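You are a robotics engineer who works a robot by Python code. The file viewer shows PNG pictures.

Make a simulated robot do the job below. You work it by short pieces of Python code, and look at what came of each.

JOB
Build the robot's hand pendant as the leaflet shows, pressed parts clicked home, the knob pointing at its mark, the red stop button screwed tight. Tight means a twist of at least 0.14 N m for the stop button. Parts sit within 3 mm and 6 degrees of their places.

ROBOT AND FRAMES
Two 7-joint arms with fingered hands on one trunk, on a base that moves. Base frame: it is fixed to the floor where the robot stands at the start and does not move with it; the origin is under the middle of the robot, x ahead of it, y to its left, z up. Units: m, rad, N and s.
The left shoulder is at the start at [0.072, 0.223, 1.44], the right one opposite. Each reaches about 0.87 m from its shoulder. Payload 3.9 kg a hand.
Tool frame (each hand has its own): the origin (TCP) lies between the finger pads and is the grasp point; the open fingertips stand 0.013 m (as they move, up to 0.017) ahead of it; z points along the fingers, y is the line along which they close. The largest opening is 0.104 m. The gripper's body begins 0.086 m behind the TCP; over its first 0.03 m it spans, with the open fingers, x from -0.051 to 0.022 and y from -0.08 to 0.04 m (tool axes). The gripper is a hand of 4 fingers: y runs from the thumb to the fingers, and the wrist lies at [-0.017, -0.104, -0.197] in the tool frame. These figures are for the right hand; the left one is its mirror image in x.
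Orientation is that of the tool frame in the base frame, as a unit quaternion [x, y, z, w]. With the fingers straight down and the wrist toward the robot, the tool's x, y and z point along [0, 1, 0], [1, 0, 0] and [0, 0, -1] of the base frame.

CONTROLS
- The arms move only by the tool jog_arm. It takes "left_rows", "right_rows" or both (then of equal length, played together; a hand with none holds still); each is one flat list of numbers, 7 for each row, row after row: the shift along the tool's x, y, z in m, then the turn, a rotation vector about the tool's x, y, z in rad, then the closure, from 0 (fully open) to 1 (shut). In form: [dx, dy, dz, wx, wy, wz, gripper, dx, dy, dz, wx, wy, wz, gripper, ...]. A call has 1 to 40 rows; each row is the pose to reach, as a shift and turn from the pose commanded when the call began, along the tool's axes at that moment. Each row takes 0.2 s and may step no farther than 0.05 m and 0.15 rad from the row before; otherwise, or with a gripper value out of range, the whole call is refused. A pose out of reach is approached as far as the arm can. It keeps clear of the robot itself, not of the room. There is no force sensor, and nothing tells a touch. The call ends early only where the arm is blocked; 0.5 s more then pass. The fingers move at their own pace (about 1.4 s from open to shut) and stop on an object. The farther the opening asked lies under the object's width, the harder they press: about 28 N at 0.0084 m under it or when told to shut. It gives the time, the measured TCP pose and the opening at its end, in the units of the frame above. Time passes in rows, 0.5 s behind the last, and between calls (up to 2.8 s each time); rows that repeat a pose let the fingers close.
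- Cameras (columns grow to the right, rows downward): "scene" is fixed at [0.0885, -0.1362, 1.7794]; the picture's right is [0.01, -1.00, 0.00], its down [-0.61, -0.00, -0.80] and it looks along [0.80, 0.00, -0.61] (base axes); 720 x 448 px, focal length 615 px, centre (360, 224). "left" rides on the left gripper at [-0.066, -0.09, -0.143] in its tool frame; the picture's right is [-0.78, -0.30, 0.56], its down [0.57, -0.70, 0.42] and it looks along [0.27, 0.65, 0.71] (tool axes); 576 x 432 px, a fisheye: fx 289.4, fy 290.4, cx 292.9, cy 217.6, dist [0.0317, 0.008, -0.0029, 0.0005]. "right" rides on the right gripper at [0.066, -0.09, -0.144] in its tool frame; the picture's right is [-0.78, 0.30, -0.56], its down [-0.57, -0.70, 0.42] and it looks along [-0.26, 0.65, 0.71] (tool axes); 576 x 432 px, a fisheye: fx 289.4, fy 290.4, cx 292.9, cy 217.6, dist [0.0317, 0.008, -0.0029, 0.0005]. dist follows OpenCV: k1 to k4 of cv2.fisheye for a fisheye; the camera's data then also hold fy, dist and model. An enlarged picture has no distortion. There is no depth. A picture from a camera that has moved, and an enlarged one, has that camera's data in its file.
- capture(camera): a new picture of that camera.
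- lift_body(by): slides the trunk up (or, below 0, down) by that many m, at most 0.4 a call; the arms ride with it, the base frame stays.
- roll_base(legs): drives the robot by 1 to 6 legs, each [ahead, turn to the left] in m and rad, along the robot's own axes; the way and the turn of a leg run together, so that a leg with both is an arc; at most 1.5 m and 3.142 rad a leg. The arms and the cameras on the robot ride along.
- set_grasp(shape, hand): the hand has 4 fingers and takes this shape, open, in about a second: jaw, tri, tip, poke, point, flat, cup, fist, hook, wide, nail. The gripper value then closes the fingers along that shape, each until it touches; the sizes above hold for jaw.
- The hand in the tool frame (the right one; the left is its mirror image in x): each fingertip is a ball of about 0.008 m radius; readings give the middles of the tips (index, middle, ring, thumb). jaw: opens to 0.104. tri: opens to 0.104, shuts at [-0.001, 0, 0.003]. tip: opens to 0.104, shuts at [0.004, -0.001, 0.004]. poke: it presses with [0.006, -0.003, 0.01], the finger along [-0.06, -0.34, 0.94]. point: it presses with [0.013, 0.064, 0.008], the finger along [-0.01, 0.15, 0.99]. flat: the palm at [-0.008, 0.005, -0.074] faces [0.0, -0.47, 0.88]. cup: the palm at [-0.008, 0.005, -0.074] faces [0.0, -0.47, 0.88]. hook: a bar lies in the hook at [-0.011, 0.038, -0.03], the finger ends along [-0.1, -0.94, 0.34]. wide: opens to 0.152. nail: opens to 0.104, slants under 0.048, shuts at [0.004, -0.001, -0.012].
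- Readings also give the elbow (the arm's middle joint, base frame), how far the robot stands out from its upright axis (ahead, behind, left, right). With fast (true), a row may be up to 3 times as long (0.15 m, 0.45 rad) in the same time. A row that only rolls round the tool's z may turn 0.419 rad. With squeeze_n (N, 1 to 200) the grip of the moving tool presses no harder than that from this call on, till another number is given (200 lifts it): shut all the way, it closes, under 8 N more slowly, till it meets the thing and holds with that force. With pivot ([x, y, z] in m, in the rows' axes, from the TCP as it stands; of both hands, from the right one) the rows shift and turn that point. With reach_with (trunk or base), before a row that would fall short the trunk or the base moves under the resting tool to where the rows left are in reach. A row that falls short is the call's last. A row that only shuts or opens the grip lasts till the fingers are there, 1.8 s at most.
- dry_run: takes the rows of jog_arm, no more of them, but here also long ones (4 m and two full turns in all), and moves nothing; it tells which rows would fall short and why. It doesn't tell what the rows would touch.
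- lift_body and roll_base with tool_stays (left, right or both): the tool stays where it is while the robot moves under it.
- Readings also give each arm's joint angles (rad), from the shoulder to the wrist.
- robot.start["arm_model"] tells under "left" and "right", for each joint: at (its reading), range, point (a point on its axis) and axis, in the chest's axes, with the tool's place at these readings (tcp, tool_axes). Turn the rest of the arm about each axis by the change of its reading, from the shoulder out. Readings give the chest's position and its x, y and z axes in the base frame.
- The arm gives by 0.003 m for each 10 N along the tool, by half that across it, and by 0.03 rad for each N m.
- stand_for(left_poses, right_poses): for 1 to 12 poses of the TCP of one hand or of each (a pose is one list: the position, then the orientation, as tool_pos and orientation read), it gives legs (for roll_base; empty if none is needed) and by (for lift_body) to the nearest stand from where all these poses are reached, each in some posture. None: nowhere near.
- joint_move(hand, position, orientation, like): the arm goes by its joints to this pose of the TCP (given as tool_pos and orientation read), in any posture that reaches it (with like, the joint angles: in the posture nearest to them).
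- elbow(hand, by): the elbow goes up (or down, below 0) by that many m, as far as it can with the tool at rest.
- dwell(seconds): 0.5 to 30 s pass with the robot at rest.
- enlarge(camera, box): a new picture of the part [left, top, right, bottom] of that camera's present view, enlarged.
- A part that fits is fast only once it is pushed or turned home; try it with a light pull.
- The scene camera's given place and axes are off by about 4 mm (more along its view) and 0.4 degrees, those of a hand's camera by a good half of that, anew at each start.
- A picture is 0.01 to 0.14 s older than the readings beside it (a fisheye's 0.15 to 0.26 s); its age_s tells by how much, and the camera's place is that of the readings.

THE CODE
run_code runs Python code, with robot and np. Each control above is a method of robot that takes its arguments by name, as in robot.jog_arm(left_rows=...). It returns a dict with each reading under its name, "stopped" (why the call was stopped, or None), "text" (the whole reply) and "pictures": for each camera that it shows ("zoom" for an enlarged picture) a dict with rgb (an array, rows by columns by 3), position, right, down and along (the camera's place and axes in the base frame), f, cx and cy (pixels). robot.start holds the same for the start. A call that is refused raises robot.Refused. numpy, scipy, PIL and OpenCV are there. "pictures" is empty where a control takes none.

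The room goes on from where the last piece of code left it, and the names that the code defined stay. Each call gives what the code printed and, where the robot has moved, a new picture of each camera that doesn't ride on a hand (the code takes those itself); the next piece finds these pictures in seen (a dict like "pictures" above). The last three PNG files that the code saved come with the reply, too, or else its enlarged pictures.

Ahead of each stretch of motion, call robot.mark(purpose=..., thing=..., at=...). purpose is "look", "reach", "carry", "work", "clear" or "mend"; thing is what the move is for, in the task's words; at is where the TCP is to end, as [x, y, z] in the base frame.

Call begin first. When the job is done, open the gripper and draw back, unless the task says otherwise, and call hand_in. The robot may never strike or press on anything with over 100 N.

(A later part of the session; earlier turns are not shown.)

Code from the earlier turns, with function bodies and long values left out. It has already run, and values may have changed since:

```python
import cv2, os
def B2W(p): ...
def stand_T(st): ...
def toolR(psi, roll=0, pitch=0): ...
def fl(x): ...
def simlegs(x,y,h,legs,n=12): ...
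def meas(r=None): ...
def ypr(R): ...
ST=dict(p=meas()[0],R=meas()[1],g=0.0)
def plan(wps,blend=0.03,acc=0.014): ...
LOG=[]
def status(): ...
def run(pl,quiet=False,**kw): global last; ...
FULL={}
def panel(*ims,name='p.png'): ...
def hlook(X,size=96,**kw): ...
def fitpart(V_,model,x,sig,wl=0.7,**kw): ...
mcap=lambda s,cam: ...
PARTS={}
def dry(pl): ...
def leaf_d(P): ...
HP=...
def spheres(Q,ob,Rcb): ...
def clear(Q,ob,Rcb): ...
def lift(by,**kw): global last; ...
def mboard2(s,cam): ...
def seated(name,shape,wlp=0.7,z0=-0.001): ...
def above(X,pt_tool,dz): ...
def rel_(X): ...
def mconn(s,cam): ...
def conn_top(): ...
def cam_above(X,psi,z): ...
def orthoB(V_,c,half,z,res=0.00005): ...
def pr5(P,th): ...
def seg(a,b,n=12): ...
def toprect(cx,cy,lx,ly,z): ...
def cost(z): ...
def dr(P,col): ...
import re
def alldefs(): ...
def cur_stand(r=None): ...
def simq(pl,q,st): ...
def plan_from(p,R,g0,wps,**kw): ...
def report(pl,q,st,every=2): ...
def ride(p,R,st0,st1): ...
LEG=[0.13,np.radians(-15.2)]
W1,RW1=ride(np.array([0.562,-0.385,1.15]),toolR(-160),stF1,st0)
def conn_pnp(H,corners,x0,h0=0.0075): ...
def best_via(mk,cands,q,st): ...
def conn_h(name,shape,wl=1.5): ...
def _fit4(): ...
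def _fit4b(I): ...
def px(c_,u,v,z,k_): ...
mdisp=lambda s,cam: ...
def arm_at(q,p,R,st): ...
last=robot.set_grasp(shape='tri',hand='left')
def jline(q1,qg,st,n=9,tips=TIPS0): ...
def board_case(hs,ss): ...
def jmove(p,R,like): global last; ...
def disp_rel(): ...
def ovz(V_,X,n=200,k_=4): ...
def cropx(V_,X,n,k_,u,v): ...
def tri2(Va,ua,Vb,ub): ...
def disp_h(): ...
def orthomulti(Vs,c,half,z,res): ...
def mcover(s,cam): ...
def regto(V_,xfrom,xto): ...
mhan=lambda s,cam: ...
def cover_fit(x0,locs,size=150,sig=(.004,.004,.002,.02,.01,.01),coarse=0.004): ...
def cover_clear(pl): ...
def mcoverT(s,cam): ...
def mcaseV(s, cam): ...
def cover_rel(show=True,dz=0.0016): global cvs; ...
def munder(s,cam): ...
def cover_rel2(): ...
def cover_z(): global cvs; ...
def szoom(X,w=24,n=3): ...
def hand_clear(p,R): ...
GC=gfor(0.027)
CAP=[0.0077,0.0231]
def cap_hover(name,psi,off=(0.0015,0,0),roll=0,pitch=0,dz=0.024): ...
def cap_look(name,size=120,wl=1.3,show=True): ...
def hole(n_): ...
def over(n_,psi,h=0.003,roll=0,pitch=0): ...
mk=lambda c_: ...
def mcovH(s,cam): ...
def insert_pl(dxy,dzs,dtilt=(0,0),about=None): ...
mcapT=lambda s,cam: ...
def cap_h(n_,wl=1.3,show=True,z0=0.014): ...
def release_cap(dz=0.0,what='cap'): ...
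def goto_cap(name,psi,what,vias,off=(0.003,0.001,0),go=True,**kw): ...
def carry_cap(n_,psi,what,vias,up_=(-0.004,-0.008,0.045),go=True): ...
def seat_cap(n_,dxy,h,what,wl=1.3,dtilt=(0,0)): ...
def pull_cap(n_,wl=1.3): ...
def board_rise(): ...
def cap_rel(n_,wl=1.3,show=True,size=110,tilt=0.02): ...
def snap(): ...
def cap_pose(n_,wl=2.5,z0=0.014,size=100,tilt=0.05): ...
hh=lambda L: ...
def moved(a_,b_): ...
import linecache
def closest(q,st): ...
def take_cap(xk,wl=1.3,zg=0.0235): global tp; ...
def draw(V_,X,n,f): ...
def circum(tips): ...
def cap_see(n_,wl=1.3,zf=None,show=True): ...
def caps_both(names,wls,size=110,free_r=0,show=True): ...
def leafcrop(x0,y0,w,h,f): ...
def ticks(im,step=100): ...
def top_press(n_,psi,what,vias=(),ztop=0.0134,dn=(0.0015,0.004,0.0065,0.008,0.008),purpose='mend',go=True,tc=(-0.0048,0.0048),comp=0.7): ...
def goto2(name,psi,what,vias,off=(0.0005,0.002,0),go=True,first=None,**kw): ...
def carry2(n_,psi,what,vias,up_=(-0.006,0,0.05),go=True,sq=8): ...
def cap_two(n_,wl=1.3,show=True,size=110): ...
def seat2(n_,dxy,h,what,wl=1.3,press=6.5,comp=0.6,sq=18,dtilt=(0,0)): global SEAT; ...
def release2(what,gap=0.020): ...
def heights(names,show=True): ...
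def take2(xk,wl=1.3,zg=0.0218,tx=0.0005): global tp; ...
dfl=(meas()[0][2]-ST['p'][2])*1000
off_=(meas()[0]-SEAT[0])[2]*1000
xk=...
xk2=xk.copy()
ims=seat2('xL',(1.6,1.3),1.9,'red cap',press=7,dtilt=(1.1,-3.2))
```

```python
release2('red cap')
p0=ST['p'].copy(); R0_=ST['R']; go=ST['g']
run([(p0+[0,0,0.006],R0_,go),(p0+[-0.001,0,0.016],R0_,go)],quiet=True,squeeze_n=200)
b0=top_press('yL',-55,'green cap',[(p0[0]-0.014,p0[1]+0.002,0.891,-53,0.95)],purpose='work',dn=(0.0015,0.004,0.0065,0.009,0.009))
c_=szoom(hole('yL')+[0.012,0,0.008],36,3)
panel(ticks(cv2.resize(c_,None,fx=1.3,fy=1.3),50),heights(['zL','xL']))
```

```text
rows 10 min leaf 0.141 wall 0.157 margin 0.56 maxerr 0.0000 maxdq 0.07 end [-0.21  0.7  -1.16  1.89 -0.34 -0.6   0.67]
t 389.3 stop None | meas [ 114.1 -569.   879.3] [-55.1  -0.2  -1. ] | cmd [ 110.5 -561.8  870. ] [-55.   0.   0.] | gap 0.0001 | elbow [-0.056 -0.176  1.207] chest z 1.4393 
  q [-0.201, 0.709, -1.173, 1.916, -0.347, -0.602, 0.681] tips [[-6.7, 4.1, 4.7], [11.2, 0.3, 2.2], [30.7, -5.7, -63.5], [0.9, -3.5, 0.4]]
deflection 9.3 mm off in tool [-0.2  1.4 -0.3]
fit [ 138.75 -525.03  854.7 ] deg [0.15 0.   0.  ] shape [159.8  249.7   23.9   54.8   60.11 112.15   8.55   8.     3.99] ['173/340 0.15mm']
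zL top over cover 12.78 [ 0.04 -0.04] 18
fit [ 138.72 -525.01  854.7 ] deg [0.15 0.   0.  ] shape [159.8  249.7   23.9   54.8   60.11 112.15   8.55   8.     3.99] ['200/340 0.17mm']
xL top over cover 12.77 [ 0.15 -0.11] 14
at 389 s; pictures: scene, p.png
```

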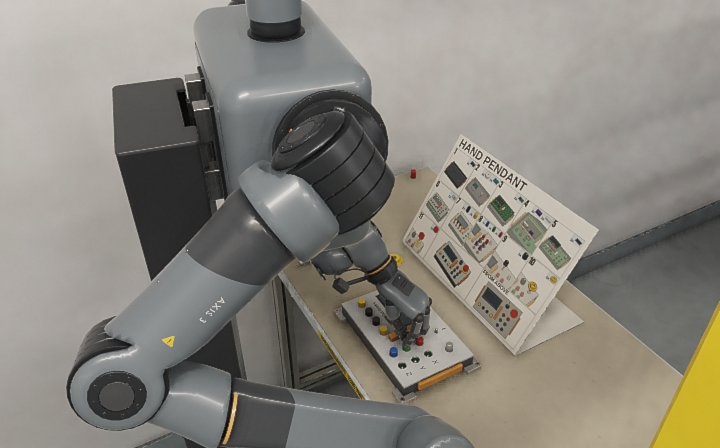

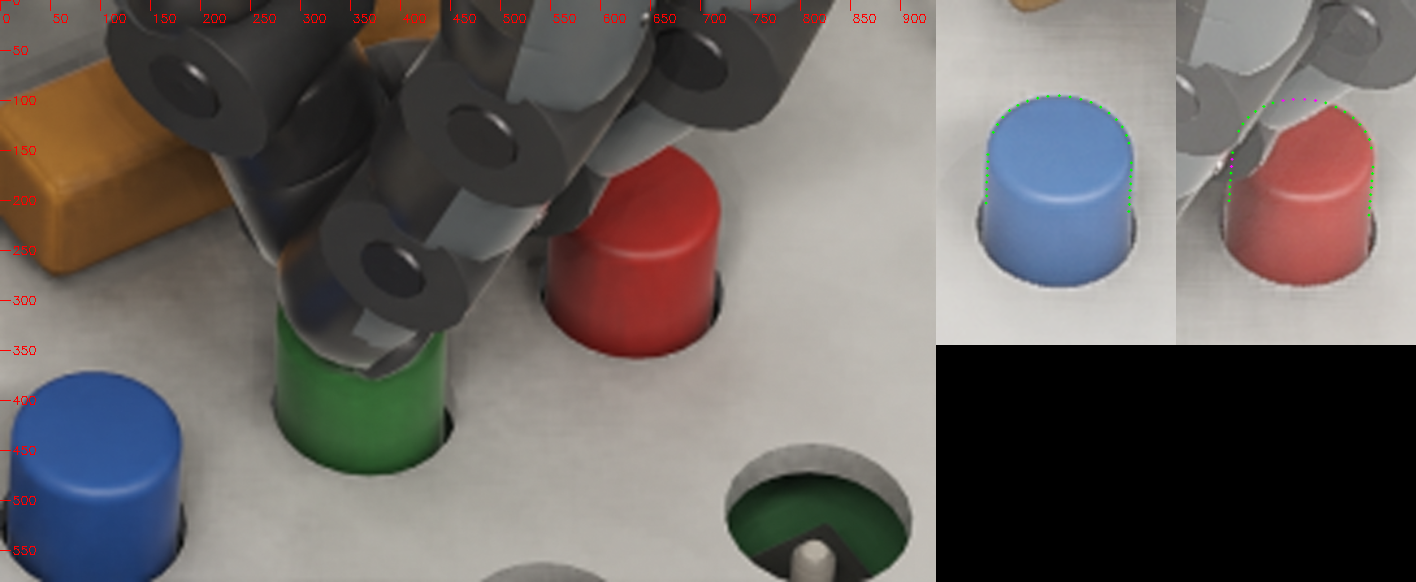

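```python
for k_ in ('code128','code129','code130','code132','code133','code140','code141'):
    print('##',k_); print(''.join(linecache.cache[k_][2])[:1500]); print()
for st_,r_ in LOG:
    if 118<r_['time_s']<200:
        p,R=meas(r_); print(r_['time_s'],(p*1000).round(0),ypr(R).round(0),r_['left_joint angles'],cur_stand(r_).round(3))
```

```text
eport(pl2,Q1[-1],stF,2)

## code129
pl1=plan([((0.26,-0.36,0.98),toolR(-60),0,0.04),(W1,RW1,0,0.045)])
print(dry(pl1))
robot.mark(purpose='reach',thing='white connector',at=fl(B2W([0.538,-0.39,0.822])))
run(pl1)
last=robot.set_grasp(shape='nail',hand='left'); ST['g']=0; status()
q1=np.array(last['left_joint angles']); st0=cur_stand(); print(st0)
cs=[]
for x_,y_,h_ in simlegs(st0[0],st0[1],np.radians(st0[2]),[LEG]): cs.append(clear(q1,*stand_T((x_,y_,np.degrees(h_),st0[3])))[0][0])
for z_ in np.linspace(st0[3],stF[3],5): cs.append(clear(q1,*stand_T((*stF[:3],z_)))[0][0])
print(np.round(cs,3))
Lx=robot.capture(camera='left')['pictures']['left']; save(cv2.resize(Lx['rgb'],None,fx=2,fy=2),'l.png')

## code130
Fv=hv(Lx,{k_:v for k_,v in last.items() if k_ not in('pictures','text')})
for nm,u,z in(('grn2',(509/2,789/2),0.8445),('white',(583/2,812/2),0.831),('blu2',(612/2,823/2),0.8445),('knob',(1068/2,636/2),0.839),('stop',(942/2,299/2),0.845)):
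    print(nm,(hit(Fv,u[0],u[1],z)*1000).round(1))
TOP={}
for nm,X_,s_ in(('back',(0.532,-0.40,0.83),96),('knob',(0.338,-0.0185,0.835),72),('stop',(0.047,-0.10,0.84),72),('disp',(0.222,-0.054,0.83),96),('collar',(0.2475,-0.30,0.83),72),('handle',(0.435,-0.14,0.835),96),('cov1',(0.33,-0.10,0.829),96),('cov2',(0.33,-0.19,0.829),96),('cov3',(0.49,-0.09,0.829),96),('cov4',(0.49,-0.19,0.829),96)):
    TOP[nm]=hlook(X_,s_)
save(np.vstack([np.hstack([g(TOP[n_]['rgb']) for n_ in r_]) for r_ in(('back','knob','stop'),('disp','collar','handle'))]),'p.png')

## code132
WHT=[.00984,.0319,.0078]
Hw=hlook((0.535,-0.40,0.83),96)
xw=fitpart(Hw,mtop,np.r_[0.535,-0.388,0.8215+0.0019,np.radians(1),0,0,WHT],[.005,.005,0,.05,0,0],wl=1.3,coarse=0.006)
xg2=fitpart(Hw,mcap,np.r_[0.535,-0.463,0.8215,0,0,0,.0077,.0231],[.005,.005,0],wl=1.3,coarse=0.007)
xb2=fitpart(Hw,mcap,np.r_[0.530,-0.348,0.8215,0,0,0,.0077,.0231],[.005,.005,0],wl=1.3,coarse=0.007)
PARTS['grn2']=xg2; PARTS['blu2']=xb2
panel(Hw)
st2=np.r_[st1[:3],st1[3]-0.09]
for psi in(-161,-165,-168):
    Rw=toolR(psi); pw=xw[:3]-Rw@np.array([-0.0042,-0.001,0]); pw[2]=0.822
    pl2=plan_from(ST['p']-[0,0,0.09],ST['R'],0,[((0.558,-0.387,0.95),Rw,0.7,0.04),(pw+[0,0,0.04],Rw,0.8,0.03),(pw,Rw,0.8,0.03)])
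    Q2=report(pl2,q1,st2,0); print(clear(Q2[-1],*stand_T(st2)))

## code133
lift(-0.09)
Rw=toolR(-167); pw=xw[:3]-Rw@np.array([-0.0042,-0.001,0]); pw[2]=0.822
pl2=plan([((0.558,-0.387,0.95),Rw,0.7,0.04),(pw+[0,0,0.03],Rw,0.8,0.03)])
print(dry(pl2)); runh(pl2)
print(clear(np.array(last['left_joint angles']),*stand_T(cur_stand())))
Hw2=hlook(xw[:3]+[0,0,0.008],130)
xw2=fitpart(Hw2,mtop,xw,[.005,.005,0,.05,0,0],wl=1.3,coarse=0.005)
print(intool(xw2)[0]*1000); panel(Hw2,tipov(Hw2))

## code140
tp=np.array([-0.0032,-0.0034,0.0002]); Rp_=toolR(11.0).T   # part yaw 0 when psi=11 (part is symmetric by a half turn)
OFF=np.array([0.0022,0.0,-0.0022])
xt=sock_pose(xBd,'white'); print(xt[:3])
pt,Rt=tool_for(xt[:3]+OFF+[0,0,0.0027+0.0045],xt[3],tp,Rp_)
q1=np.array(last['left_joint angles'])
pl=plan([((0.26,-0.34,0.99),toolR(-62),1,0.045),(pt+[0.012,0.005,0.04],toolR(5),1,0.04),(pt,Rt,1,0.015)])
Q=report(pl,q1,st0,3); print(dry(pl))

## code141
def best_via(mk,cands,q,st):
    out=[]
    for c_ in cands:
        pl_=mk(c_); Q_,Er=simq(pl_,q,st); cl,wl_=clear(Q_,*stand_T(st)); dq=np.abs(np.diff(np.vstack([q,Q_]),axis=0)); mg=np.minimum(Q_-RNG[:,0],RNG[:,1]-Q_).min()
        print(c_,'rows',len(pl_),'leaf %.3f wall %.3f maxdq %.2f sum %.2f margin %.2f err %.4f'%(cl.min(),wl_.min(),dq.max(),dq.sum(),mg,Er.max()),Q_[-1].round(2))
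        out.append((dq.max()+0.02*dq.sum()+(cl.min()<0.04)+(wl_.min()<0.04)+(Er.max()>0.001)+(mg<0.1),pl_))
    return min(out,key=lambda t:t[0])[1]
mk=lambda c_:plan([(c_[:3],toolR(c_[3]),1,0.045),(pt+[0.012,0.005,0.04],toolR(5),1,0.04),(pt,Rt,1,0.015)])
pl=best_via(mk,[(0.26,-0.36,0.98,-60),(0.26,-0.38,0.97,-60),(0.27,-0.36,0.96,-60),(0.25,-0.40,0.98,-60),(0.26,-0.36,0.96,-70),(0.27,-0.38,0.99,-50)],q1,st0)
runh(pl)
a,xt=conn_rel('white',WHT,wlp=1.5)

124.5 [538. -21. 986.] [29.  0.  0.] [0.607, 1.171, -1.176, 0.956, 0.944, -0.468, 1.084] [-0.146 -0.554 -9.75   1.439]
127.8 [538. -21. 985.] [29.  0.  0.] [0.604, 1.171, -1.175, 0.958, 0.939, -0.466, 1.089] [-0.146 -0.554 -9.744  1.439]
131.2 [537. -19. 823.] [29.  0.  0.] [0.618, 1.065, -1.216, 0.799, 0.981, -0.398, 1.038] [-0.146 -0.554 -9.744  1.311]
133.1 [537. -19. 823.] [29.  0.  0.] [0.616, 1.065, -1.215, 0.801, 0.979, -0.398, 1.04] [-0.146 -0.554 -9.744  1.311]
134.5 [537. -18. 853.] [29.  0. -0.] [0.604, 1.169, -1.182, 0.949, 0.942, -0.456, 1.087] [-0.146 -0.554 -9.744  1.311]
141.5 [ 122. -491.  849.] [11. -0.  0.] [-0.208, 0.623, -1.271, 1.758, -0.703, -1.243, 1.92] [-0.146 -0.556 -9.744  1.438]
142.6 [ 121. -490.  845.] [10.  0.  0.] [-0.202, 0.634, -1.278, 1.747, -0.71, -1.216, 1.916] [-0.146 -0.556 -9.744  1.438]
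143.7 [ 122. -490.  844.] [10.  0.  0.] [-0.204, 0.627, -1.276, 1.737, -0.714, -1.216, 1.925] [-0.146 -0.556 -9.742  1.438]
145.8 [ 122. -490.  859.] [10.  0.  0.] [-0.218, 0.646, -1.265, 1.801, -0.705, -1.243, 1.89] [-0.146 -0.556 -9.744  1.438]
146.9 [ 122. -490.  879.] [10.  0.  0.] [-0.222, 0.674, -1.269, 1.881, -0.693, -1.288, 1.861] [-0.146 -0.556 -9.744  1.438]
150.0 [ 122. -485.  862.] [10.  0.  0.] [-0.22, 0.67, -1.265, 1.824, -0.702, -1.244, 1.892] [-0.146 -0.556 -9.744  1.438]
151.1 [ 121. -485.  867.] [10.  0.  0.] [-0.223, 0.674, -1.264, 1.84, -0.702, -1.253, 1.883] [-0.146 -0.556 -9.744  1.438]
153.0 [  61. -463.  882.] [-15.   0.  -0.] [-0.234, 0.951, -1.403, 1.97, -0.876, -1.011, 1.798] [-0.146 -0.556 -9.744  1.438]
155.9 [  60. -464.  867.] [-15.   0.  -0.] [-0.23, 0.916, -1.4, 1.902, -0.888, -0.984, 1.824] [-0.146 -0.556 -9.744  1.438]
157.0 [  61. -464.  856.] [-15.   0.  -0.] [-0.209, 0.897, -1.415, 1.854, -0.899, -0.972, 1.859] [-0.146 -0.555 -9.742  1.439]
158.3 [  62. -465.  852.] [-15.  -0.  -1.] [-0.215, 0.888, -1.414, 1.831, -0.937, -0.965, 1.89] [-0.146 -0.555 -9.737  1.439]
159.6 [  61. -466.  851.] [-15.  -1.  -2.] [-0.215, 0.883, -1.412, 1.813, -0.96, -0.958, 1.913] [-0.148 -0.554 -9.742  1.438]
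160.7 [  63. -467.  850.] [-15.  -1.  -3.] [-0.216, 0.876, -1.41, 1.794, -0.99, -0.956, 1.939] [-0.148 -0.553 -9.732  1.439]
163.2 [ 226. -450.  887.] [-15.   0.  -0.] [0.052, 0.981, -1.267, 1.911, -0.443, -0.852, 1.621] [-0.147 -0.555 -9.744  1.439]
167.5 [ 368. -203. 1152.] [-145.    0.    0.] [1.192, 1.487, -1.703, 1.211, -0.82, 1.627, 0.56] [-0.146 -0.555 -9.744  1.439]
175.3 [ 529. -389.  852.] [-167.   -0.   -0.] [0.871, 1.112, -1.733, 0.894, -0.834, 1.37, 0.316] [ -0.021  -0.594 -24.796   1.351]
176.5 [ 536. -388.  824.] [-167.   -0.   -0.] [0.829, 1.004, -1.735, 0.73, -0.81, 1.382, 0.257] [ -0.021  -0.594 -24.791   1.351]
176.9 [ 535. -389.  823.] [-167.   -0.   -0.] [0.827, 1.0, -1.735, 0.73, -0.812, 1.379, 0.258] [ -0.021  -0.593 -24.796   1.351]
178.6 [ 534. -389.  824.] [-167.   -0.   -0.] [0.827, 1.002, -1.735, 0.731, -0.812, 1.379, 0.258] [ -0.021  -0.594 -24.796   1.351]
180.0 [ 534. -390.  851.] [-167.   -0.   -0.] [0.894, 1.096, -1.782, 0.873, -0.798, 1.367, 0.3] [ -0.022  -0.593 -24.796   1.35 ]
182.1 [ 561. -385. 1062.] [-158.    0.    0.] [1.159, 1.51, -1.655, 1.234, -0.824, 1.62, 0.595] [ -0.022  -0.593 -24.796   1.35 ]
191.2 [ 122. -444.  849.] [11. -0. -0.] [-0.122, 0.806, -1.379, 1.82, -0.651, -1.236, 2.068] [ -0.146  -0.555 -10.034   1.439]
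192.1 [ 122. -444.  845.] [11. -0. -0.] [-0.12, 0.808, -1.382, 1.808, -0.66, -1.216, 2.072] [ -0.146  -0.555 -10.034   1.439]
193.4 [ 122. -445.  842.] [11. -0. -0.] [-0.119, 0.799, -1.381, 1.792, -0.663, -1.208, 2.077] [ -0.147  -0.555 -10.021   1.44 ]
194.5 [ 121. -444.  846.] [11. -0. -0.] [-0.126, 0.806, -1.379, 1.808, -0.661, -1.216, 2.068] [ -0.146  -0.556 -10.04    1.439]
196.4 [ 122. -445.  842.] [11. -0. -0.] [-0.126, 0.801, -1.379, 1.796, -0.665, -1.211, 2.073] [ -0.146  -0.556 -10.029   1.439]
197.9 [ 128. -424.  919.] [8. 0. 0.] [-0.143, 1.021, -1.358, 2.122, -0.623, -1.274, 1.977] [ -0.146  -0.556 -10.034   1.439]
at 389 s; pictures: none, as the robot has not moved
```

```python
q0=np.array(last['left_joint angles']); st0=cur_stand(); print(st0)
PARTS['blu2'][:2]=(0.532,-0.346); PARTS['grn2'][:2]=(0.535,-0.464)
RW1=toolR(-144.8)
p_up=b0+[0.004,0,0.016]
mk=lambda c_:plan_from(p_up,ST['R'],1,[(c_[:3],toolR(c_[3]),0.85,0.045),(W1,RW1,GC,0.045)])
pl1=best_via(mk,[(0.26,-0.36,0.98,-60),(0.24,-0.40,0.98,-70),(0.22,-0.42,0.97,-70),(0.24,-0.38,1.0,-85),(0.22,-0.40,0.99,-90)],q0,st0)
Q1,_=simq(pl1,q0,st0); q1=Q1[-1]
x_,y_,h_=simlegs(st0[0],st0[1],np.radians(st0[2]),[LEG])[-1]; st1=np.array([x_,y_,np.degrees(h_),st0[3]]); pr,Rr=ride(W1,RW1,st0,st1); print(st1,pr,ypr(Rr))
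for name in('blu2','grn2'):
  for dz in(0,-0.04,-0.07,-0.09):
    for psi in(-145,-160,-175):
        st2=st1+[0,0,0,dz]; ph,Rh=cap_hover(name,psi,(0,0,0))
        pl2=plan_from(pr+[0,0,dz],Rr,GC,[(np.r_[0.556,0.5*(pr[1]+ph[1]),0.96],Rh,GC,0.045),(ph+[0.002,0,0.014],Rh,GC,0.04),(ph-[0,0,0.024],Rh,GC,0.02)])
        Q_,Er=simq(pl2,q1,st2); cl,_=clear(Q_,*stand_T(st2)); print(name,dz,psi,'leaf %.3f err %.4f'%(cl.min(),Er.max()),Q_[-1].round(2))
```

```text
[ -0.1473  -0.5555 -10.0469   1.4393]
(0.26, -0.36, 0.98, -60) rows 20 leaf 0.072 wall 0.055 maxdq 0.95 sum 12.49 margin 0.03 err 0.0037 [ 1.72  1.4  -2.52  1.26 -0.48  1.47  0.38]
(0.24, -0.4, 0.98, -70) rows 18 leaf 0.073 wall 0.063 maxdq 1.10 sum 13.14 margin 0.28 err 0.0000 [ 1.25  1.53 -1.57  1.52  2.31 -1.59 -2.25]
(0.22, -0.42, 0.97, -70) rows 17 leaf 0.075 wall 0.064 maxdq 1.01 sum 12.86 margin 0.25 err 0.0000 [ 1.3   1.53 -1.63  1.52  2.33 -1.58 -2.26]
(0.24, -0.38, 1.0, -85) rows 16 leaf 0.075 wall 0.069 maxdq 1.11 sum 12.97 margin 0.24 err 0.0000 [ 1.28  1.53 -1.6   1.52  2.32 -1.58 -2.26]
(0.22, -0.4, 0.99, -90) rows 15 leaf 0.079 wall 0.073 maxdq 0.99 sum 12.79 margin 0.24 err 0.0000 [ 1.33  1.53 -1.66  1.52  2.34 -1.57 -2.27]
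[ -0.0237  -0.5948 -25.2469   1.4393] [ 0.5619 -0.3859  1.15  ] [-160.    0.    0.]
blu2 0 -145 leaf 0.017 err 0.0001 [ 0.73  0.71 -1.47  0.32  2.35 -1.4  -2.68]
blu2 0 -160 leaf 0.008 err 0.0007 [ 0.72  0.68 -1.36  0.34  2.09 -1.45 -2.8 ]
blu2 0 -175 leaf 0.006 err 0.0000 [ 0.78  0.7  -1.63  0.46  2.18 -1.41 -2.93]
blu2 -0.04 -145 leaf 0.017 err 0.0000 [ 0.82  1.03 -1.66  0.84  2.47 -1.24 -2.53]
blu2 -0.04 -160 leaf 0.009 err 0.0000 [ 0.85  0.98 -1.68  0.85  2.34 -1.3  -2.66]
blu2 -0.04 -175 leaf 0.006 err 0.0000 [ 0.88  0.97 -1.71  0.9   2.2  -1.33 -2.78]
blu2 -0.07 -145 leaf 0.017 err 0.0000 [ 0.88  1.15 -1.69  1.02  2.47 -1.22 -2.48]
blu2 -0.07 -160 leaf 0.009 err 0.0000 [ 0.91  1.1  -1.71  1.02  2.34 -1.28 -2.6 ]
blu2 -0.07 -175 leaf 0.006 err 0.0000 [ 0.93  1.08 -1.73  1.07  2.2  -1.32 -2.72]
blu2 -0.09 -145 leaf 0.017 err 0.0000 [ 0.92  1.21 -1.71  1.11  2.47 -1.21 -2.45]
blu2 -0.09 -160 leaf 0.009 err 0.0000 [ 0.94  1.17 -1.72  1.12  2.34 -1.28 -2.57]
blu2 -0.09 -175 leaf 0.006 err 0.0000 [ 0.97  1.15 -1.74  1.16  2.2  -1.32 -2.69]
grn2 0 -145 leaf 0.046 err 0.0000 [ 0.84  0.74 -1.61  0.67  2.41 -1.2  -2.4 ]
grn2 0 -160 leaf 0.045 err 0.0000 [ 0.86  0.64 -1.61  0.56  2.28 -1.32 -2.57]
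grn2 0 -175 leaf 0.046 err 0.0000 [ 0.88  0.57 -1.63  0.52  2.16 -1.39 -2.72]
grn2 -0.04 -145 leaf 0.046 err 0.0000 [ 0.92  0.93 -1.66  0.98  2.42 -1.13 -2.3 ]
grn2 -0.04 -160 leaf 0.045 err 0.0000 [ 0.94  0.86 -1.67  0.93  2.3  -1.24 -2.44]
grn2 -0.04 -175 leaf 0.045 err 0.0000 [ 0.96  0.81 -1.69  0.92  2.18 -1.32 -2.58]
grn2 -0.07 -145 leaf 0.045 err 0.0000 [ 0.98  1.03 -1.68  1.13  2.41 -1.12 -2.24]
grn2 -0.07 -160 leaf 0.045 err 0.0000 [ 0.99  0.97 -1.69  1.09  2.3  -1.23 -2.38]
grn2 -0.07 -175 leaf 0.045 err 0.0000 [ 1.01  0.92 -1.7   1.08  2.19 -1.31 -2.51]
grn2 -0.09 -145 leaf 0.047 err 0.0000 [ 1.01  1.09 -1.69  1.22  2.41 -1.12 -2.21]
grn2 -0.09 -160 leaf 0.046 err 0.0000 [ 1.03  1.03 -1.7   1.18  2.3  -1.23 -2.35]
grn2 -0.09 -175 leaf 0.047 err 0.0000 [ 1.05  0.98 -1.71  1.17  2.19 -1.31 -2.48]
at 389 s; pictures: none, as the robot has not moved
```

```python
qW=np.array([1.192,1.487,-1.703,1.211,-0.82,1.627,0.56])
qa=arm_at(q0,b0+[0.01,0.01,0.03],ST['R'],st0); jline(qa,qW,st0,9)
print(HP.round(3).tolist())
for name in('blu2',):
  for dz in(0,-0.05,-0.08):
    for psi in(-115,-130,-145):
        st2=st1+[0,0,0,dz]; ph,Rh=cap_hover(name,psi,(0,0,0))
        pl2=plan_from(pr+[0,0,dz],Rr,GC,[(np.r_[0.556,0.5*(pr[1]+ph[1]),0.96],toolR(0.3*-160+0.7*psi),GC,0.045),(ph+[0.002,0,0.014],Rh,GC,0.04),(ph-[0,0,0.024],Rh,GC,0.02)])
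        Q_,Er=simq(pl2,qW,st2); cl,_=clear(Q_,*stand_T(st2)); S_,r_=spheres(Q_,*stand_T(st2)); D_=leaf_d(S_)-r_; print(name,dz,psi,'leaf %.3f arm only %.3f err %.4f'%(cl.min(),D_[:,:16].min(),Er.max()),Q_[-1].round(2),np.unravel_index(D_.argmin(),D_.shape))
```

```text
[ 0.123 -0.558  0.909] [-55.   0.   0.] [0.162 0.141] tips low 0.897 leaf 0.154
[ 0.168 -0.565  0.908] [-70.   7.  -9.] [0.137 0.131] tips low 0.890 leaf 0.133
[ 0.205 -0.557  0.912] [-86.  14. -13.] [0.117 0.124] tips low 0.890 leaf 0.118
[ 0.239 -0.532  0.92 ] [-102.   19.  -13.] [0.082 0.118] tips low 0.898 leaf 0.081
[ 0.273 -0.489  0.936] [-116.   21.   -9.] [0.053 0.114] tips low 0.917 leaf 0.047
[ 0.308 -0.429  0.963] [-128.   20.   -5.] [0.032 0.112] tips low 0.949 leaf 0.023
[ 0.339 -0.357  1.008] [-137.   15.   -2.] [0.023 0.109] tips low 0.996 leaf 0.013
[ 0.361 -0.281  1.071] [-143.    8.    0.] [0.031 0.106] tips low 1.059 leaf 0.022
[ 0.367 -0.207  1.151] [-145.    0.   -0.] [0.101 0.102] tips low 1.139 leaf 0.098
[[-0.013, -0.05, -0.04, 0.012], [-0.013, -0.05, -0.08, 0.012], [-0.013, 0.04, -0.04, 0.012], [-0.013, 0.04, -0.08, 0.012], [0.039, -0.05, -0.04, 0.012], [0.039, -0.05, -0.08, 0.012], [0.039, 0.04, -0.04, 0.012], [0.039, 0.04, -0.08, 0.012], [-0.013, -0.07, -0.12, 0.012], [-0.013, 0.02, -0.12, 0.012], [0.039, -0.07, -0.12, 0.012], [0.039, 0.02, -0.12, 0.012], [-0.008, 0.03, -0.012, 0.012], [0.0, -0.04, -0.02, 0.012], [-0.066, -0.09, -0.143, 0.028], [-0.06, -0.115, -0.17, 0.02], [0.012, -0.06, -0.135, 0.04]]
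blu2 0 -115 leaf 0.019 arm only 0.019 err 0.0000 [ 0.54  0.96 -1.72  0.53 -0.18  1.15  0.52] (np.int64(10), np.int64(8))
blu2 0 -130 leaf 0.020 arm only 0.020 err 0.0000 [ 0.57  0.76 -1.8   0.18 -0.24  1.38  0.35] (np.int64(10), np.int64(8))
blu2 0 -145 leaf 0.019 arm only 0.031 err 0.0511 [ 0.71  0.73 -2.54  0.25  0.39  1.4   0.13] (np.int64(9), np.int64(18))
blu2 -0.05 -115 leaf 0.025 arm only 0.025 err 0.0000 [ 0.61  1.2  -1.72  0.88 -0.23  1.05  0.59] (np.int64(10), np.int64(8))
blu2 -0.05 -130 leaf 0.025 arm only 0.034 err 0.0000 [ 0.66  1.12 -1.74  0.75 -0.37  1.2   0.46] (np.int64(9), np.int64(28))
blu2 -0.05 -145 leaf 0.017 arm only 0.043 err 0.0000 [ 0.71  1.05 -1.77  0.65 -0.51  1.31  0.32] (np.int64(9), np.int64(18))
blu2 -0.08 -115 leaf 0.026 arm only 0.026 err 0.0000 [ 0.66  1.3  -1.73  1.02 -0.26  1.03  0.62] (np.int64(10), np.int64(8))
blu2 -0.08 -130 leaf 0.025 arm only 0.034 err 0.0000 [ 0.71  1.23 -1.75  0.9  -0.4   1.17  0.51] (np.int64(8), np.int64(28))
blu2 -0.08 -145 leaf 0.017 arm only 0.044 err 0.0000 [ 0.75  1.17 -1.77  0.82 -0.54  1.29  0.37] (np.int64(8), np.int64(18))
at 389 s; pictures: none, as the robot has not moved
```

```python
def jmin(qa,qb,st,n=30):
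    Q=qa+np.linspace(0,1,n)[:,None]*(qb-qa); c,w=clear(Q,*stand_T(st)); return round(c.min(),3),round(w.min(),3),round(np.abs(qb-qa).max(),2)
for s_ in((0.13,-0.55,0.95,-58),(0.13,-0.54,0.98,-60),(0.14,-0.52,1.0,-62),(0.12,-0.50,0.96,-62)):
    pl=plan_from(p_up,ST['R'],1,[(s_[:3],toolR(s_[3]),GC,0.045)]); Q,_=simq(pl,q0,st0); print(s_,len(pl),jmin(Q[-1],qW,st0))
for name,psis in(('grn2',(-145,-160)),):
  for dz in(0,-0.04):
    for psi in psis:
        st2=st1+[0,0,0,dz]; ph,Rh=cap_hover(name,psi,(0,0,0))
        pl2=plan_from(pr+[0,0,dz],Rr,GC,[(np.r_[0.556,0.5*(pr[1]+ph[1]),0.96],toolR(0.3*-160+0.7*psi),GC,0.045),(ph+[0.002,0,0.014],Rh,GC,0.04),(ph-[0,0,0.024],Rh,GC,0.02)])
        Q_,Er=simq(pl2,qW,st2); cl,_=clear(Q_,*stand_T(st2)); S_,r_=spheres(Q_,*stand_T(st2)); D_=leaf_d(S_)-r_; print(name,dz,psi,'leaf %.3f arm only %.3f err %.4f'%(cl.min(),D_[:,:16].min(),Er.max()),Q_[-1].round(2),np.unravel_index(D_.argmin(),D_.shape))
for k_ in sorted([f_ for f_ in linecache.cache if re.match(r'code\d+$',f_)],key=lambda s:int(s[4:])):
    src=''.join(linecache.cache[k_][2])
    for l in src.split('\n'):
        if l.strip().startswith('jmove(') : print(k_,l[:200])
```

```text
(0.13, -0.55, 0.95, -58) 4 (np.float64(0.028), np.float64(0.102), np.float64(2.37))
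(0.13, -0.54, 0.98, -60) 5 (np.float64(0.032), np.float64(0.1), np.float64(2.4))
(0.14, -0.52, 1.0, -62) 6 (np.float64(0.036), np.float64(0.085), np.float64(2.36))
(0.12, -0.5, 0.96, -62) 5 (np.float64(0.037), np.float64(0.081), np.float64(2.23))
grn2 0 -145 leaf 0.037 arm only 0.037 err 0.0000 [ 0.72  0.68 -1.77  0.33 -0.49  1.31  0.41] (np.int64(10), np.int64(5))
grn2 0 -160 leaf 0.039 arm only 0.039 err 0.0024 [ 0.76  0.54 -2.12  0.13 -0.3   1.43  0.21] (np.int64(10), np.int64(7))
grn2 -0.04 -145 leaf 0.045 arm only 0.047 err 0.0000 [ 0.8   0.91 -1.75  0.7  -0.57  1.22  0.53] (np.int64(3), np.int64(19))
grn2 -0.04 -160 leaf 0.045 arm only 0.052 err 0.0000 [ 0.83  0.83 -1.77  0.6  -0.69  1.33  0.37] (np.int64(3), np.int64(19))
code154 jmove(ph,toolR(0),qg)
at 389 s; pictures: none, as the robot has not moved
```

```python
s_=(0.125,-0.53,0.96,-60)
plA=plan_from(p_up,ST['R'],1,[(s_[:3],toolR(s_[3]),GC,0.045)]); QA,_=simq(plA,q0,st0)
for W in((0.363,-0.2,1.15),(0.32,-0.2,1.15),(0.30,-0.2,1.15),(0.30,-0.22,1.16)):
    W=np.array(W); qW2=arm_at(qW,W,RW1,st0)
    cs=[clear(qW2,*stand_T((x_,y_,np.degrees(h_),st0[3])))[0][0] for x_,y_,h_ in simlegs(st0[0],st0[1],np.radians(st0[2]),[LEG])]
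    pr,Rr=ride(W,RW1,st0,st1); ph,Rh=cap_hover('blu2',-133,(0,0,0))
    pl2=plan_from(pr,Rr,GC,[((0.556,-0.36,1.10),toolR(-155),GC,0.045),((0.553,-0.352,0.99),toolR(-142),GC,0.045),(ph+[0,0,0.055],Rh,GC,0.04)])
    Q_,Er=simq(pl2,qW2,st1); cl,_=clear(Q_,*stand_T(st1))
    print(W,qW2.round(2),'jline',jmin(QA[-1],qW2,st0),'roll %.3f'%min(cs),pr.round(3),'down %.3f err %.4f'%(cl.min(),Er.max()),Q_[-1].round(2),'after lift %.3f'%clear(Q_[-1],*stand_T(st1-[0,0,0,0.055]))[0][0])
```

```text
[ 0.363 -0.2    1.15 ] [ 1.19  1.51 -1.71  1.22 -0.82  1.62  0.55] jline (np.float64(0.034), np.float64(0.097), np.float64(2.32)) roll 0.054 [ 0.562 -0.386  1.15 ] down 0.041 err 0.0000 [ 0.71  1.21 -1.74  0.88 -0.44  1.2   0.48] after lift 0.029
[ 0.32 -0.2   1.15] [ 1.16  1.65 -1.71  1.43 -0.84  1.55  0.58] jline (np.float64(0.068), np.float64(0.082), np.float64(2.26)) roll 0.041 [ 0.52  -0.374  1.15 ] down 0.041 err 0.0000 [ 0.71  1.21 -1.75  0.88 -0.43  1.2   0.48] after lift 0.029
[ 0.3  -0.2   1.15] [ 1.15  1.71 -1.71  1.51 -0.85  1.52  0.59] jline (np.float64(0.084), np.float64(0.076), np.float64(2.23)) roll 0.038 [ 0.501 -0.369  1.15 ] down 0.041 err 0.0000 [ 0.71  1.21 -1.75  0.88 -0.43  1.2   0.48] after lift 0.029
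[ 0.3  -0.22  1.16] [ 1.18  1.71 -1.7   1.56 -0.85  1.52  0.65] jline (np.float64(0.091), np.float64(0.077), np.float64(2.22)) roll 0.052 [ 0.496 -0.388  1.16 ] down 0.041 err 0.0000 [ 0.72  1.21 -1.75  0.88 -0.43  1.2   0.48] after lift 0.029
at 389 s; pictures: none, as the robot has not moved
```

```python
W2=np.array([0.315,-0.22,1.16]); qW2=arm_at(qW,W2,RW1,st0)
robot.mark(purpose='reach',thing='blue cap',at=fl(B2W([0.532,-0.346,0.844])))
R0_=ST['R']; pm_=0.5*(ST['p']+b0)
pl=[(pm_,R0_,1.0),(b0-[0,0,0.0003],R0_,1.0)]+plan_from(b0-[0,0,0.0003],R0_,1.0,[(b0+[0.001,0.003,0.014],R0_,1.0,0.02),(s_[:3],toolR(s_[3]),GC,0.045)])
run(pl)
im=heights(['zL','yL','xL']); panel(im)
print(jmin(np.array(last['left_joint angles']),qW2,cur_stand()))
```

```text
t 391.3 stop None | meas [ 125.5 -532.   960.9] [-59.7  -0.3   0.2] | cmd [ 125. -530.  960.] [-60.   0.   0.] | gap 0.0251 | elbow [-0.022 -0.121  1.258] chest z 1.4387 
  q [-0.136, 0.993, -1.169, 2.274, -0.131, -0.716, 0.579] tips [[-8.4, 20.5, 4.1], [10.8, 21.6, 4.3], [30.3, -6.9, -54.4], [0.0, -22.6, 3.5]]
fit [ 138.81 -524.98  854.7 ] deg [0.16 0.   0.  ] shape [159.8  249.7   23.9   54.8   60.11 112.15   8.55   8.     3.99] ['175/340 0.14mm']
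zL top over cover 12.97 [ 0.02 -0.02] 18
fit [ 138.81 -524.97  854.7 ] deg [0.15 0.   0.  ] shape [159.8  249.7   23.9   54.8   60.11 112.15   8.55   8.     3.99] ['208/340 0.15mm']
yL top over cover 12.95 [ 0.05 -0.04] 18
fit [ 138.78 -524.96  854.7 ] deg [0.16 0.   0.  ] shape [159.8  249.7   23.9   54.8   60.11 112.15   8.55   8.     3.99] ['210/340 0.15mm']
xL top over cover 13.05 [ 0.09 -0.07] 18
(np.float64(0.078), np.float64(0.08), np.float64(2.26))
at 391 s; pictures: scene, p.png
```

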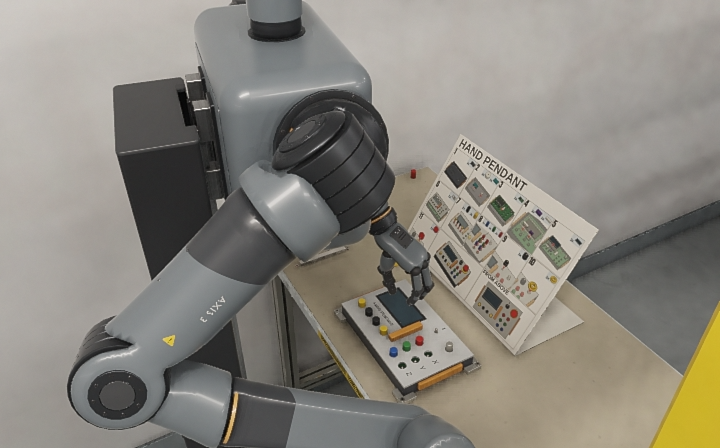

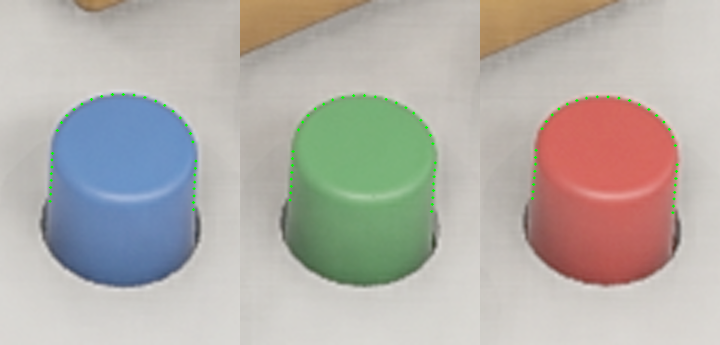

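```python
def resync():
    p,R=meas(); ST['p']=p; ST['R']=toolR(ypr(R)[0])
def roll(leg):
    global last
    q=np.array(last['left_joint angles']); s0=cur_stand()
    cs=[clear(q,*stand_T((x_,y_,np.degrees(h_),s0[3])))[0][0] for x_,y_,h_ in simlegs(s0[0],s0[1],np.radians(s0[2]),[leg])]
    assert min(cs)>0.035,cs
    p,R=ST['p'],ST['R']
    last=robot.roll_base(legs=[[float(leg[0]),float(leg[1])]])
    if last['stopped']: print('!!',last['text'][:300])
    s1=cur_stand(); s1[3]=s0[3]; ST['p'],ST['R']=ride(p,R,s0,s1); print('stand',cur_stand().round(3)); status()
jmove(W2,RW1,qW2)
assert np.abs(np.array(last['left_joint angles'])-qW2).max()<0.3
roll(LEG)
Hb=hlook((0.533,-0.40,0.83),110)
xb2=fitpart(Hb,mcap,np.r_[0.532,-0.346,0.8215,0,0,0,CAP],[.005,.005,0],wl=1.3,coarse=0.007)
xg2=fitpart(Hb,mcap,np.r_[0.535,-0.464,0.8215,0,0,0,CAP],[.005,.005,0],wl=1.3,coarse=0.007); panel(Hb)
```

```text
t 395.0 stop None | meas [ 315.8 -220.7 1159.5] [-145.     0.     0.3] | cmd [ 315. -220. 1160.] [-144.8    0.     0. ] | gap 0.0253 | elbow [ 0.107 -0.097  1.494] chest z 1.4367 
  q [1.136, 1.67, -1.63, 1.506, -0.857, 1.552, 0.66] tips [[-8.4, 20.5, 4.1], [10.8, 21.6, 4.3], [30.3, -6.9, -54.4], [0.0, -22.6, 3.5]]
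stand [ -0.026  -0.592 -25.267   1.438]
t 396.9 stop None | meas [ 508.8 -390.9 1159.2] [-160.2    0.     0.1] | cmd [ 506.  -389.9 1160. ] [-160.    0.    0.] | gap 0.0253 | elbow [ 0.337 -0.217  1.492] chest z 1.438 
  q [1.134, 1.667, -1.63, 1.504, -0.855, 1.552, 0.658] tips [[-8.4, 20.5, 4.1], [10.8, 21.6, 4.3], [30.3, -6.9, -54.4], [0.0, -22.6, 3.5]]
fit [ 529.99 -345.83  821.5 ] deg [0. 0. 0.] shape [ 7.7 23.1] ['39/50 0.29mm']
fit [ 534.48 -463.98  821.5 ] deg [0. 0. 0.] shape [ 7.7 23.1] ['50/50 0.28mm']
at 397 s; pictures: scene, p.png
```

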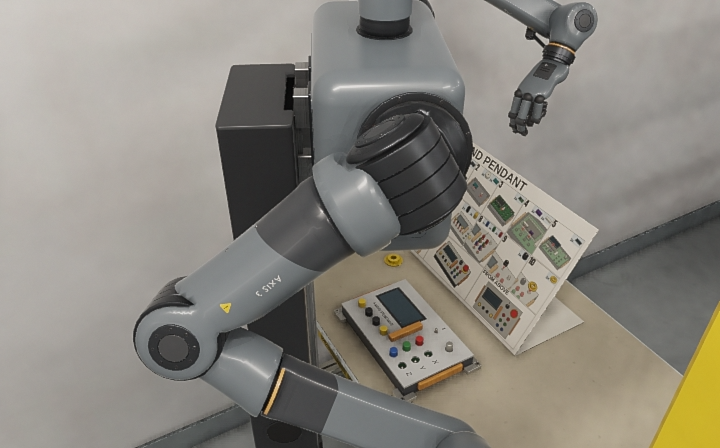

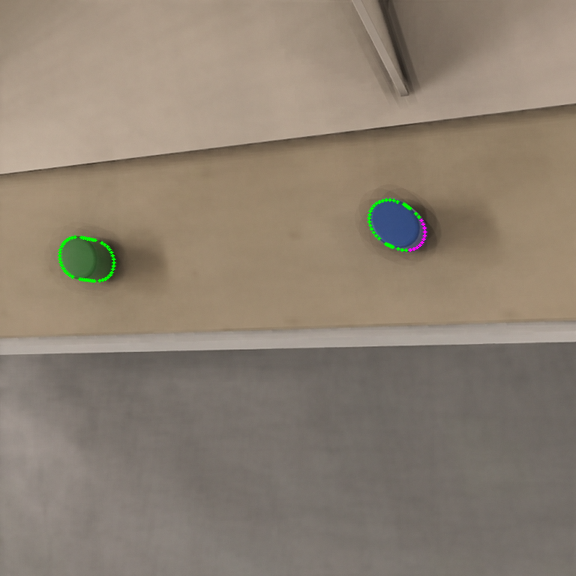

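```python
q1=np.array(last['left_joint angles']); st1=cur_stand()
tp=np.array([0.001,0.0,0.0225])
for n_ in('yR','zR'):
  for psi in(-135,-120):
    pt,Rt=over(n_,psi,-0.010)
    pl=plan([((0.40,-0.42,1.16),toolR(-155),1,0.045),((0.24,-0.52,1.0),toolR(0.5*(psi-150)),1,0.045),(pt+[0.004,0,0.04],Rt,1,0.04),(pt,Rt,1,0.02)])
    Q=report(pl,q1,st1,3 if (n_=='zR' and psi==-135) else 0); print(n_,psi,dry(pl))
```

```text
rows 17 min leaf 0.062 wall 0.168 margin 0.35 maxerr 0.0000 maxdq 0.39 end [ 0.71  0.82 -1.91  1.81 -2.07  0.27  2.42]
yR -135 every row is in reach
rows 17 min leaf 0.062 wall 0.168 margin 0.24 maxerr 0.0000 maxdq 0.64 end [ 0.43  0.92 -1.64  1.89 -2.43  0.35  2.74]
yR -120 every row is in reach
0 [ 0.495 -0.393  1.16 ] -159.0 [ 1.13  1.7  -1.63  1.56 -0.85  1.52  0.68] leaf 0.072 wall 0.193 err 0.0000 dq 0.06 [ 0.33 -0.21  1.5 ]
3 [ 0.398 -0.423  1.153] -155.0 [ 1.08  1.89 -1.66  1.97 -0.87  1.3   0.87] leaf 0.075 wall 0.169 err 0.0000 dq 0.15 [ 0.29 -0.19  1.52]
6 [ 0.313 -0.474  1.073] -148.0 [ 0.96  1.76 -1.77  2.14 -0.98  0.89  1.06] leaf 0.070 wall 0.176 err 0.0000 dq 0.14 [ 0.31 -0.19  1.49]
9 [ 0.23  -0.525  0.995] -142.0 [ 0.86  1.46 -1.88  2.14 -1.22  0.51  1.38] leaf 0.099 wall 0.209 err 0.0000 dq 0.13 [ 0.35 -0.23  1.43]
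12 [ 0.143 -0.574  0.941] -138.0 [ 0.89  1.07 -2.    2.07 -1.85  0.29  2.21] leaf 0.117 wall 0.286 err 0.0000 dq 0.39 [ 0.39 -0.3   1.35]
15 [ 0.085 -0.605  0.893] -135.0 [ 0.61  0.86 -1.8   1.95 -2.28  0.41  2.57] leaf 0.109 wall 0.301 err 0.0000 dq 0.05 [ 0.35 -0.32  1.27]
17 [ 0.082 -0.606  0.866] -135.0 [ 0.6   0.8  -1.83  1.85 -2.26  0.35  2.54] leaf 0.106 wall 0.312 err 0.0000 dq 0.04 [ 0.35 -0.33  1.26]
rows 18 min leaf 0.062 wall 0.169 margin 0.35 maxerr 0.0000 maxdq 0.39 end [ 0.6   0.8  -1.83  1.85 -2.26  0.35  2.54]
zR -135 every row is in reach
rows 18 min leaf 0.062 wall 0.168 margin 0.18 maxerr 0.0000 maxdq 0.55 end [ 0.33  0.89 -1.59  1.92 -2.56  0.41  2.81]
zR -120 every row is in reach
at 397 s; pictures: scene
```

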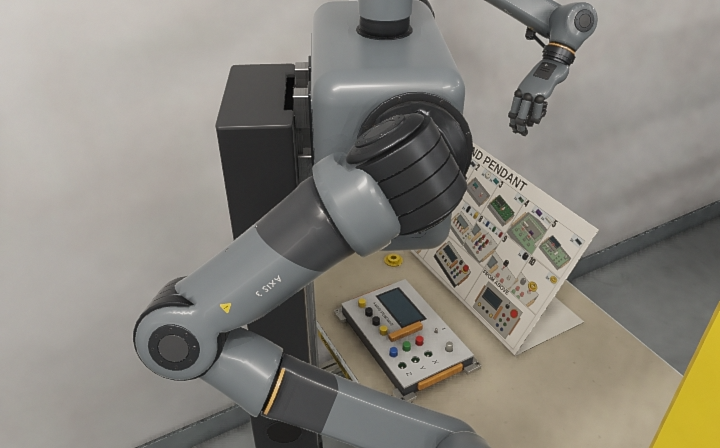

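```python
for n_,psi in(('zR',-165),('yR',-182),('yR',-160),('zR',-142)):
    pt,Rt=over(n_,psi,-0.010)
    pl=plan([((0.40,-0.42,1.16),toolR(-160),1,0.045),((0.24,-0.52,1.0),toolR(0.5*(psi-160)),1,0.045),(pt+[0.004,0,0.04],Rt,1,0.04),(pt,Rt,1,0.02)])
    Q=report(pl,q1,st1,0); print(n_,psi,dry(pl),arm_at(Q[-1],pt,Rt,st1).round(2))
PARTS['blu2']=xb2.copy(); PARTS['grn2']=xg2.copy()
ph,Rh=cap_hover('blu2',-133,(0.0015,0.0,0)); ph=ph+Rh@np.array([0.0006,0,0])
pl2=plan([((0.556,-0.365,1.11),toolR(-155),GC,0.045),((0.553,-0.352,0.99),toolR(-142),GC,0.045),(ph+[0,0,0.055],Rh,GC,0.04)])
Q=report(pl2,q1,st1,0); print(dry(pl2),clear(Q[-1],*stand_T(st1-[0,0,0,0.055])))
```

```text
rows 17 min leaf 0.066 wall 0.171 margin 0.40 maxerr 0.0000 maxdq 0.16 end [ 0.74  0.66 -1.94  1.72 -1.71  0.53  1.75]
zR -165 every row is in reach [ 0.74  0.66 -1.94  1.72 -1.71  0.53  1.75]
rows 17 min leaf 0.065 wall 0.172 margin 0.41 maxerr 0.0000 maxdq 0.16 end [ 0.78  0.63 -1.9   1.64 -1.57  0.75  1.42]
yR -182 every row is in reach [ 0.78  0.63 -1.9   1.64 -1.57  0.75  1.42]
rows 17 min leaf 0.064 wall 0.171 margin 0.39 maxerr 0.0000 maxdq 0.16 end [ 0.75  0.73 -1.92  1.71 -1.61  0.49  1.69]
yR -160 every row is in reach [ 0.75  0.73 -1.92  1.71 -1.61  0.49  1.69]
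rows 17 min leaf 0.065 wall 0.171 margin 0.38 maxerr 0.0000 maxdq 0.31 end [ 0.68  0.76 -1.91  1.81 -2.08  0.34  2.35]
zR -142 every row is in reach [ 0.68  0.76 -1.91  1.81 -2.08  0.34  2.35]
rows 9 min leaf 0.041 wall 0.201 margin 0.46 maxerr 0.0000 maxdq 0.15 end [ 0.69  1.21 -1.69  0.86 -0.48  1.21  0.5 ]
every row is in reach (array([0.0287]), array([0.2404]))
at 397 s; pictures: scene
```

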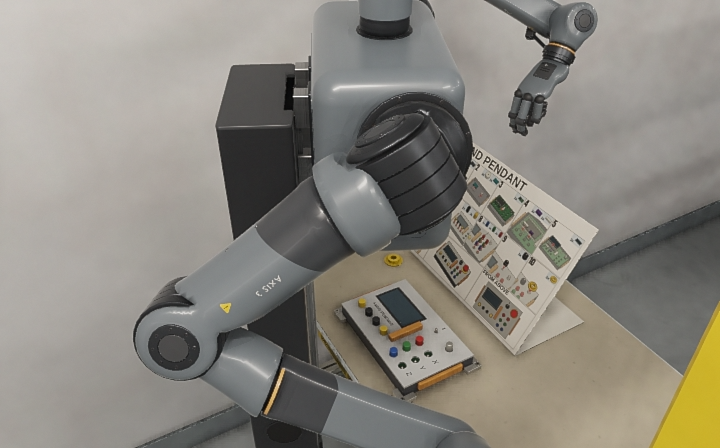

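```python
robot.mark(purpose='reach',thing='blue cap',at=fl(B2W(ph-[0,0,0.024])))
run(pl2)
c_=clear(np.array(last['left_joint angles']),*stand_T(cur_stand()-[0,0,0,0.055]))[0][0]; print(c_); assert c_>0.02
lift(-0.055)
xk,Hk_=cap_look('blu2',show=False); panel(Hk_,cv2.resize(FULL['F']['rgb'],None,fx=1.33,fy=1.33))
```

```text
t 399.2 stop None | meas [ 531.2 -344.8  923.6] [-133.2   -0.1    0.2] | cmd [ 531.  -345.4  922.8] [-133.    0.    0.] | gap 0.0253 | elbow [ 0.363 -0.252  1.35 ] chest z 1.438 
  q [0.668, 1.211, -1.635, 0.869, -0.52, 1.22, 0.52] tips [[-8.4, 20.5, 4.1], [10.8, 21.6, 4.3], [30.3, -6.9, -54.4], [0.0, -22.6, 3.5]]
0.028024488134178283
t 400.5 stop None | meas [ 531.7 -345.5  868.7] [-133.2   -0.1    0.2] | cmd [ 531.  -345.4  867.8] [-133.    0.    0.] | gap 0.0253 | elbow [ 0.365 -0.254  1.3  ] chest z 1.382 
  q [0.691, 1.215, -1.684, 0.876, -0.485, 1.21, 0.508] tips [[-8.4, 20.5, 4.1], [10.8, 21.6, 4.3], [30.3, -6.9, -54.4], [0.0, -22.6, 3.5]]
fit [ 529.31 -347.81  821.3 ] deg [0. 0. 0.] shape [ 7.7 23.1] ['34/50 0.12mm']
fit [ 529.61 -346.32  823.69] deg [0. 0. 0.] shape [ 7.7 23.1] ['43/50 0.08mm']
in tool [-0.1  3.4 28.9]
at 400 s; pictures: scene, p.png
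```

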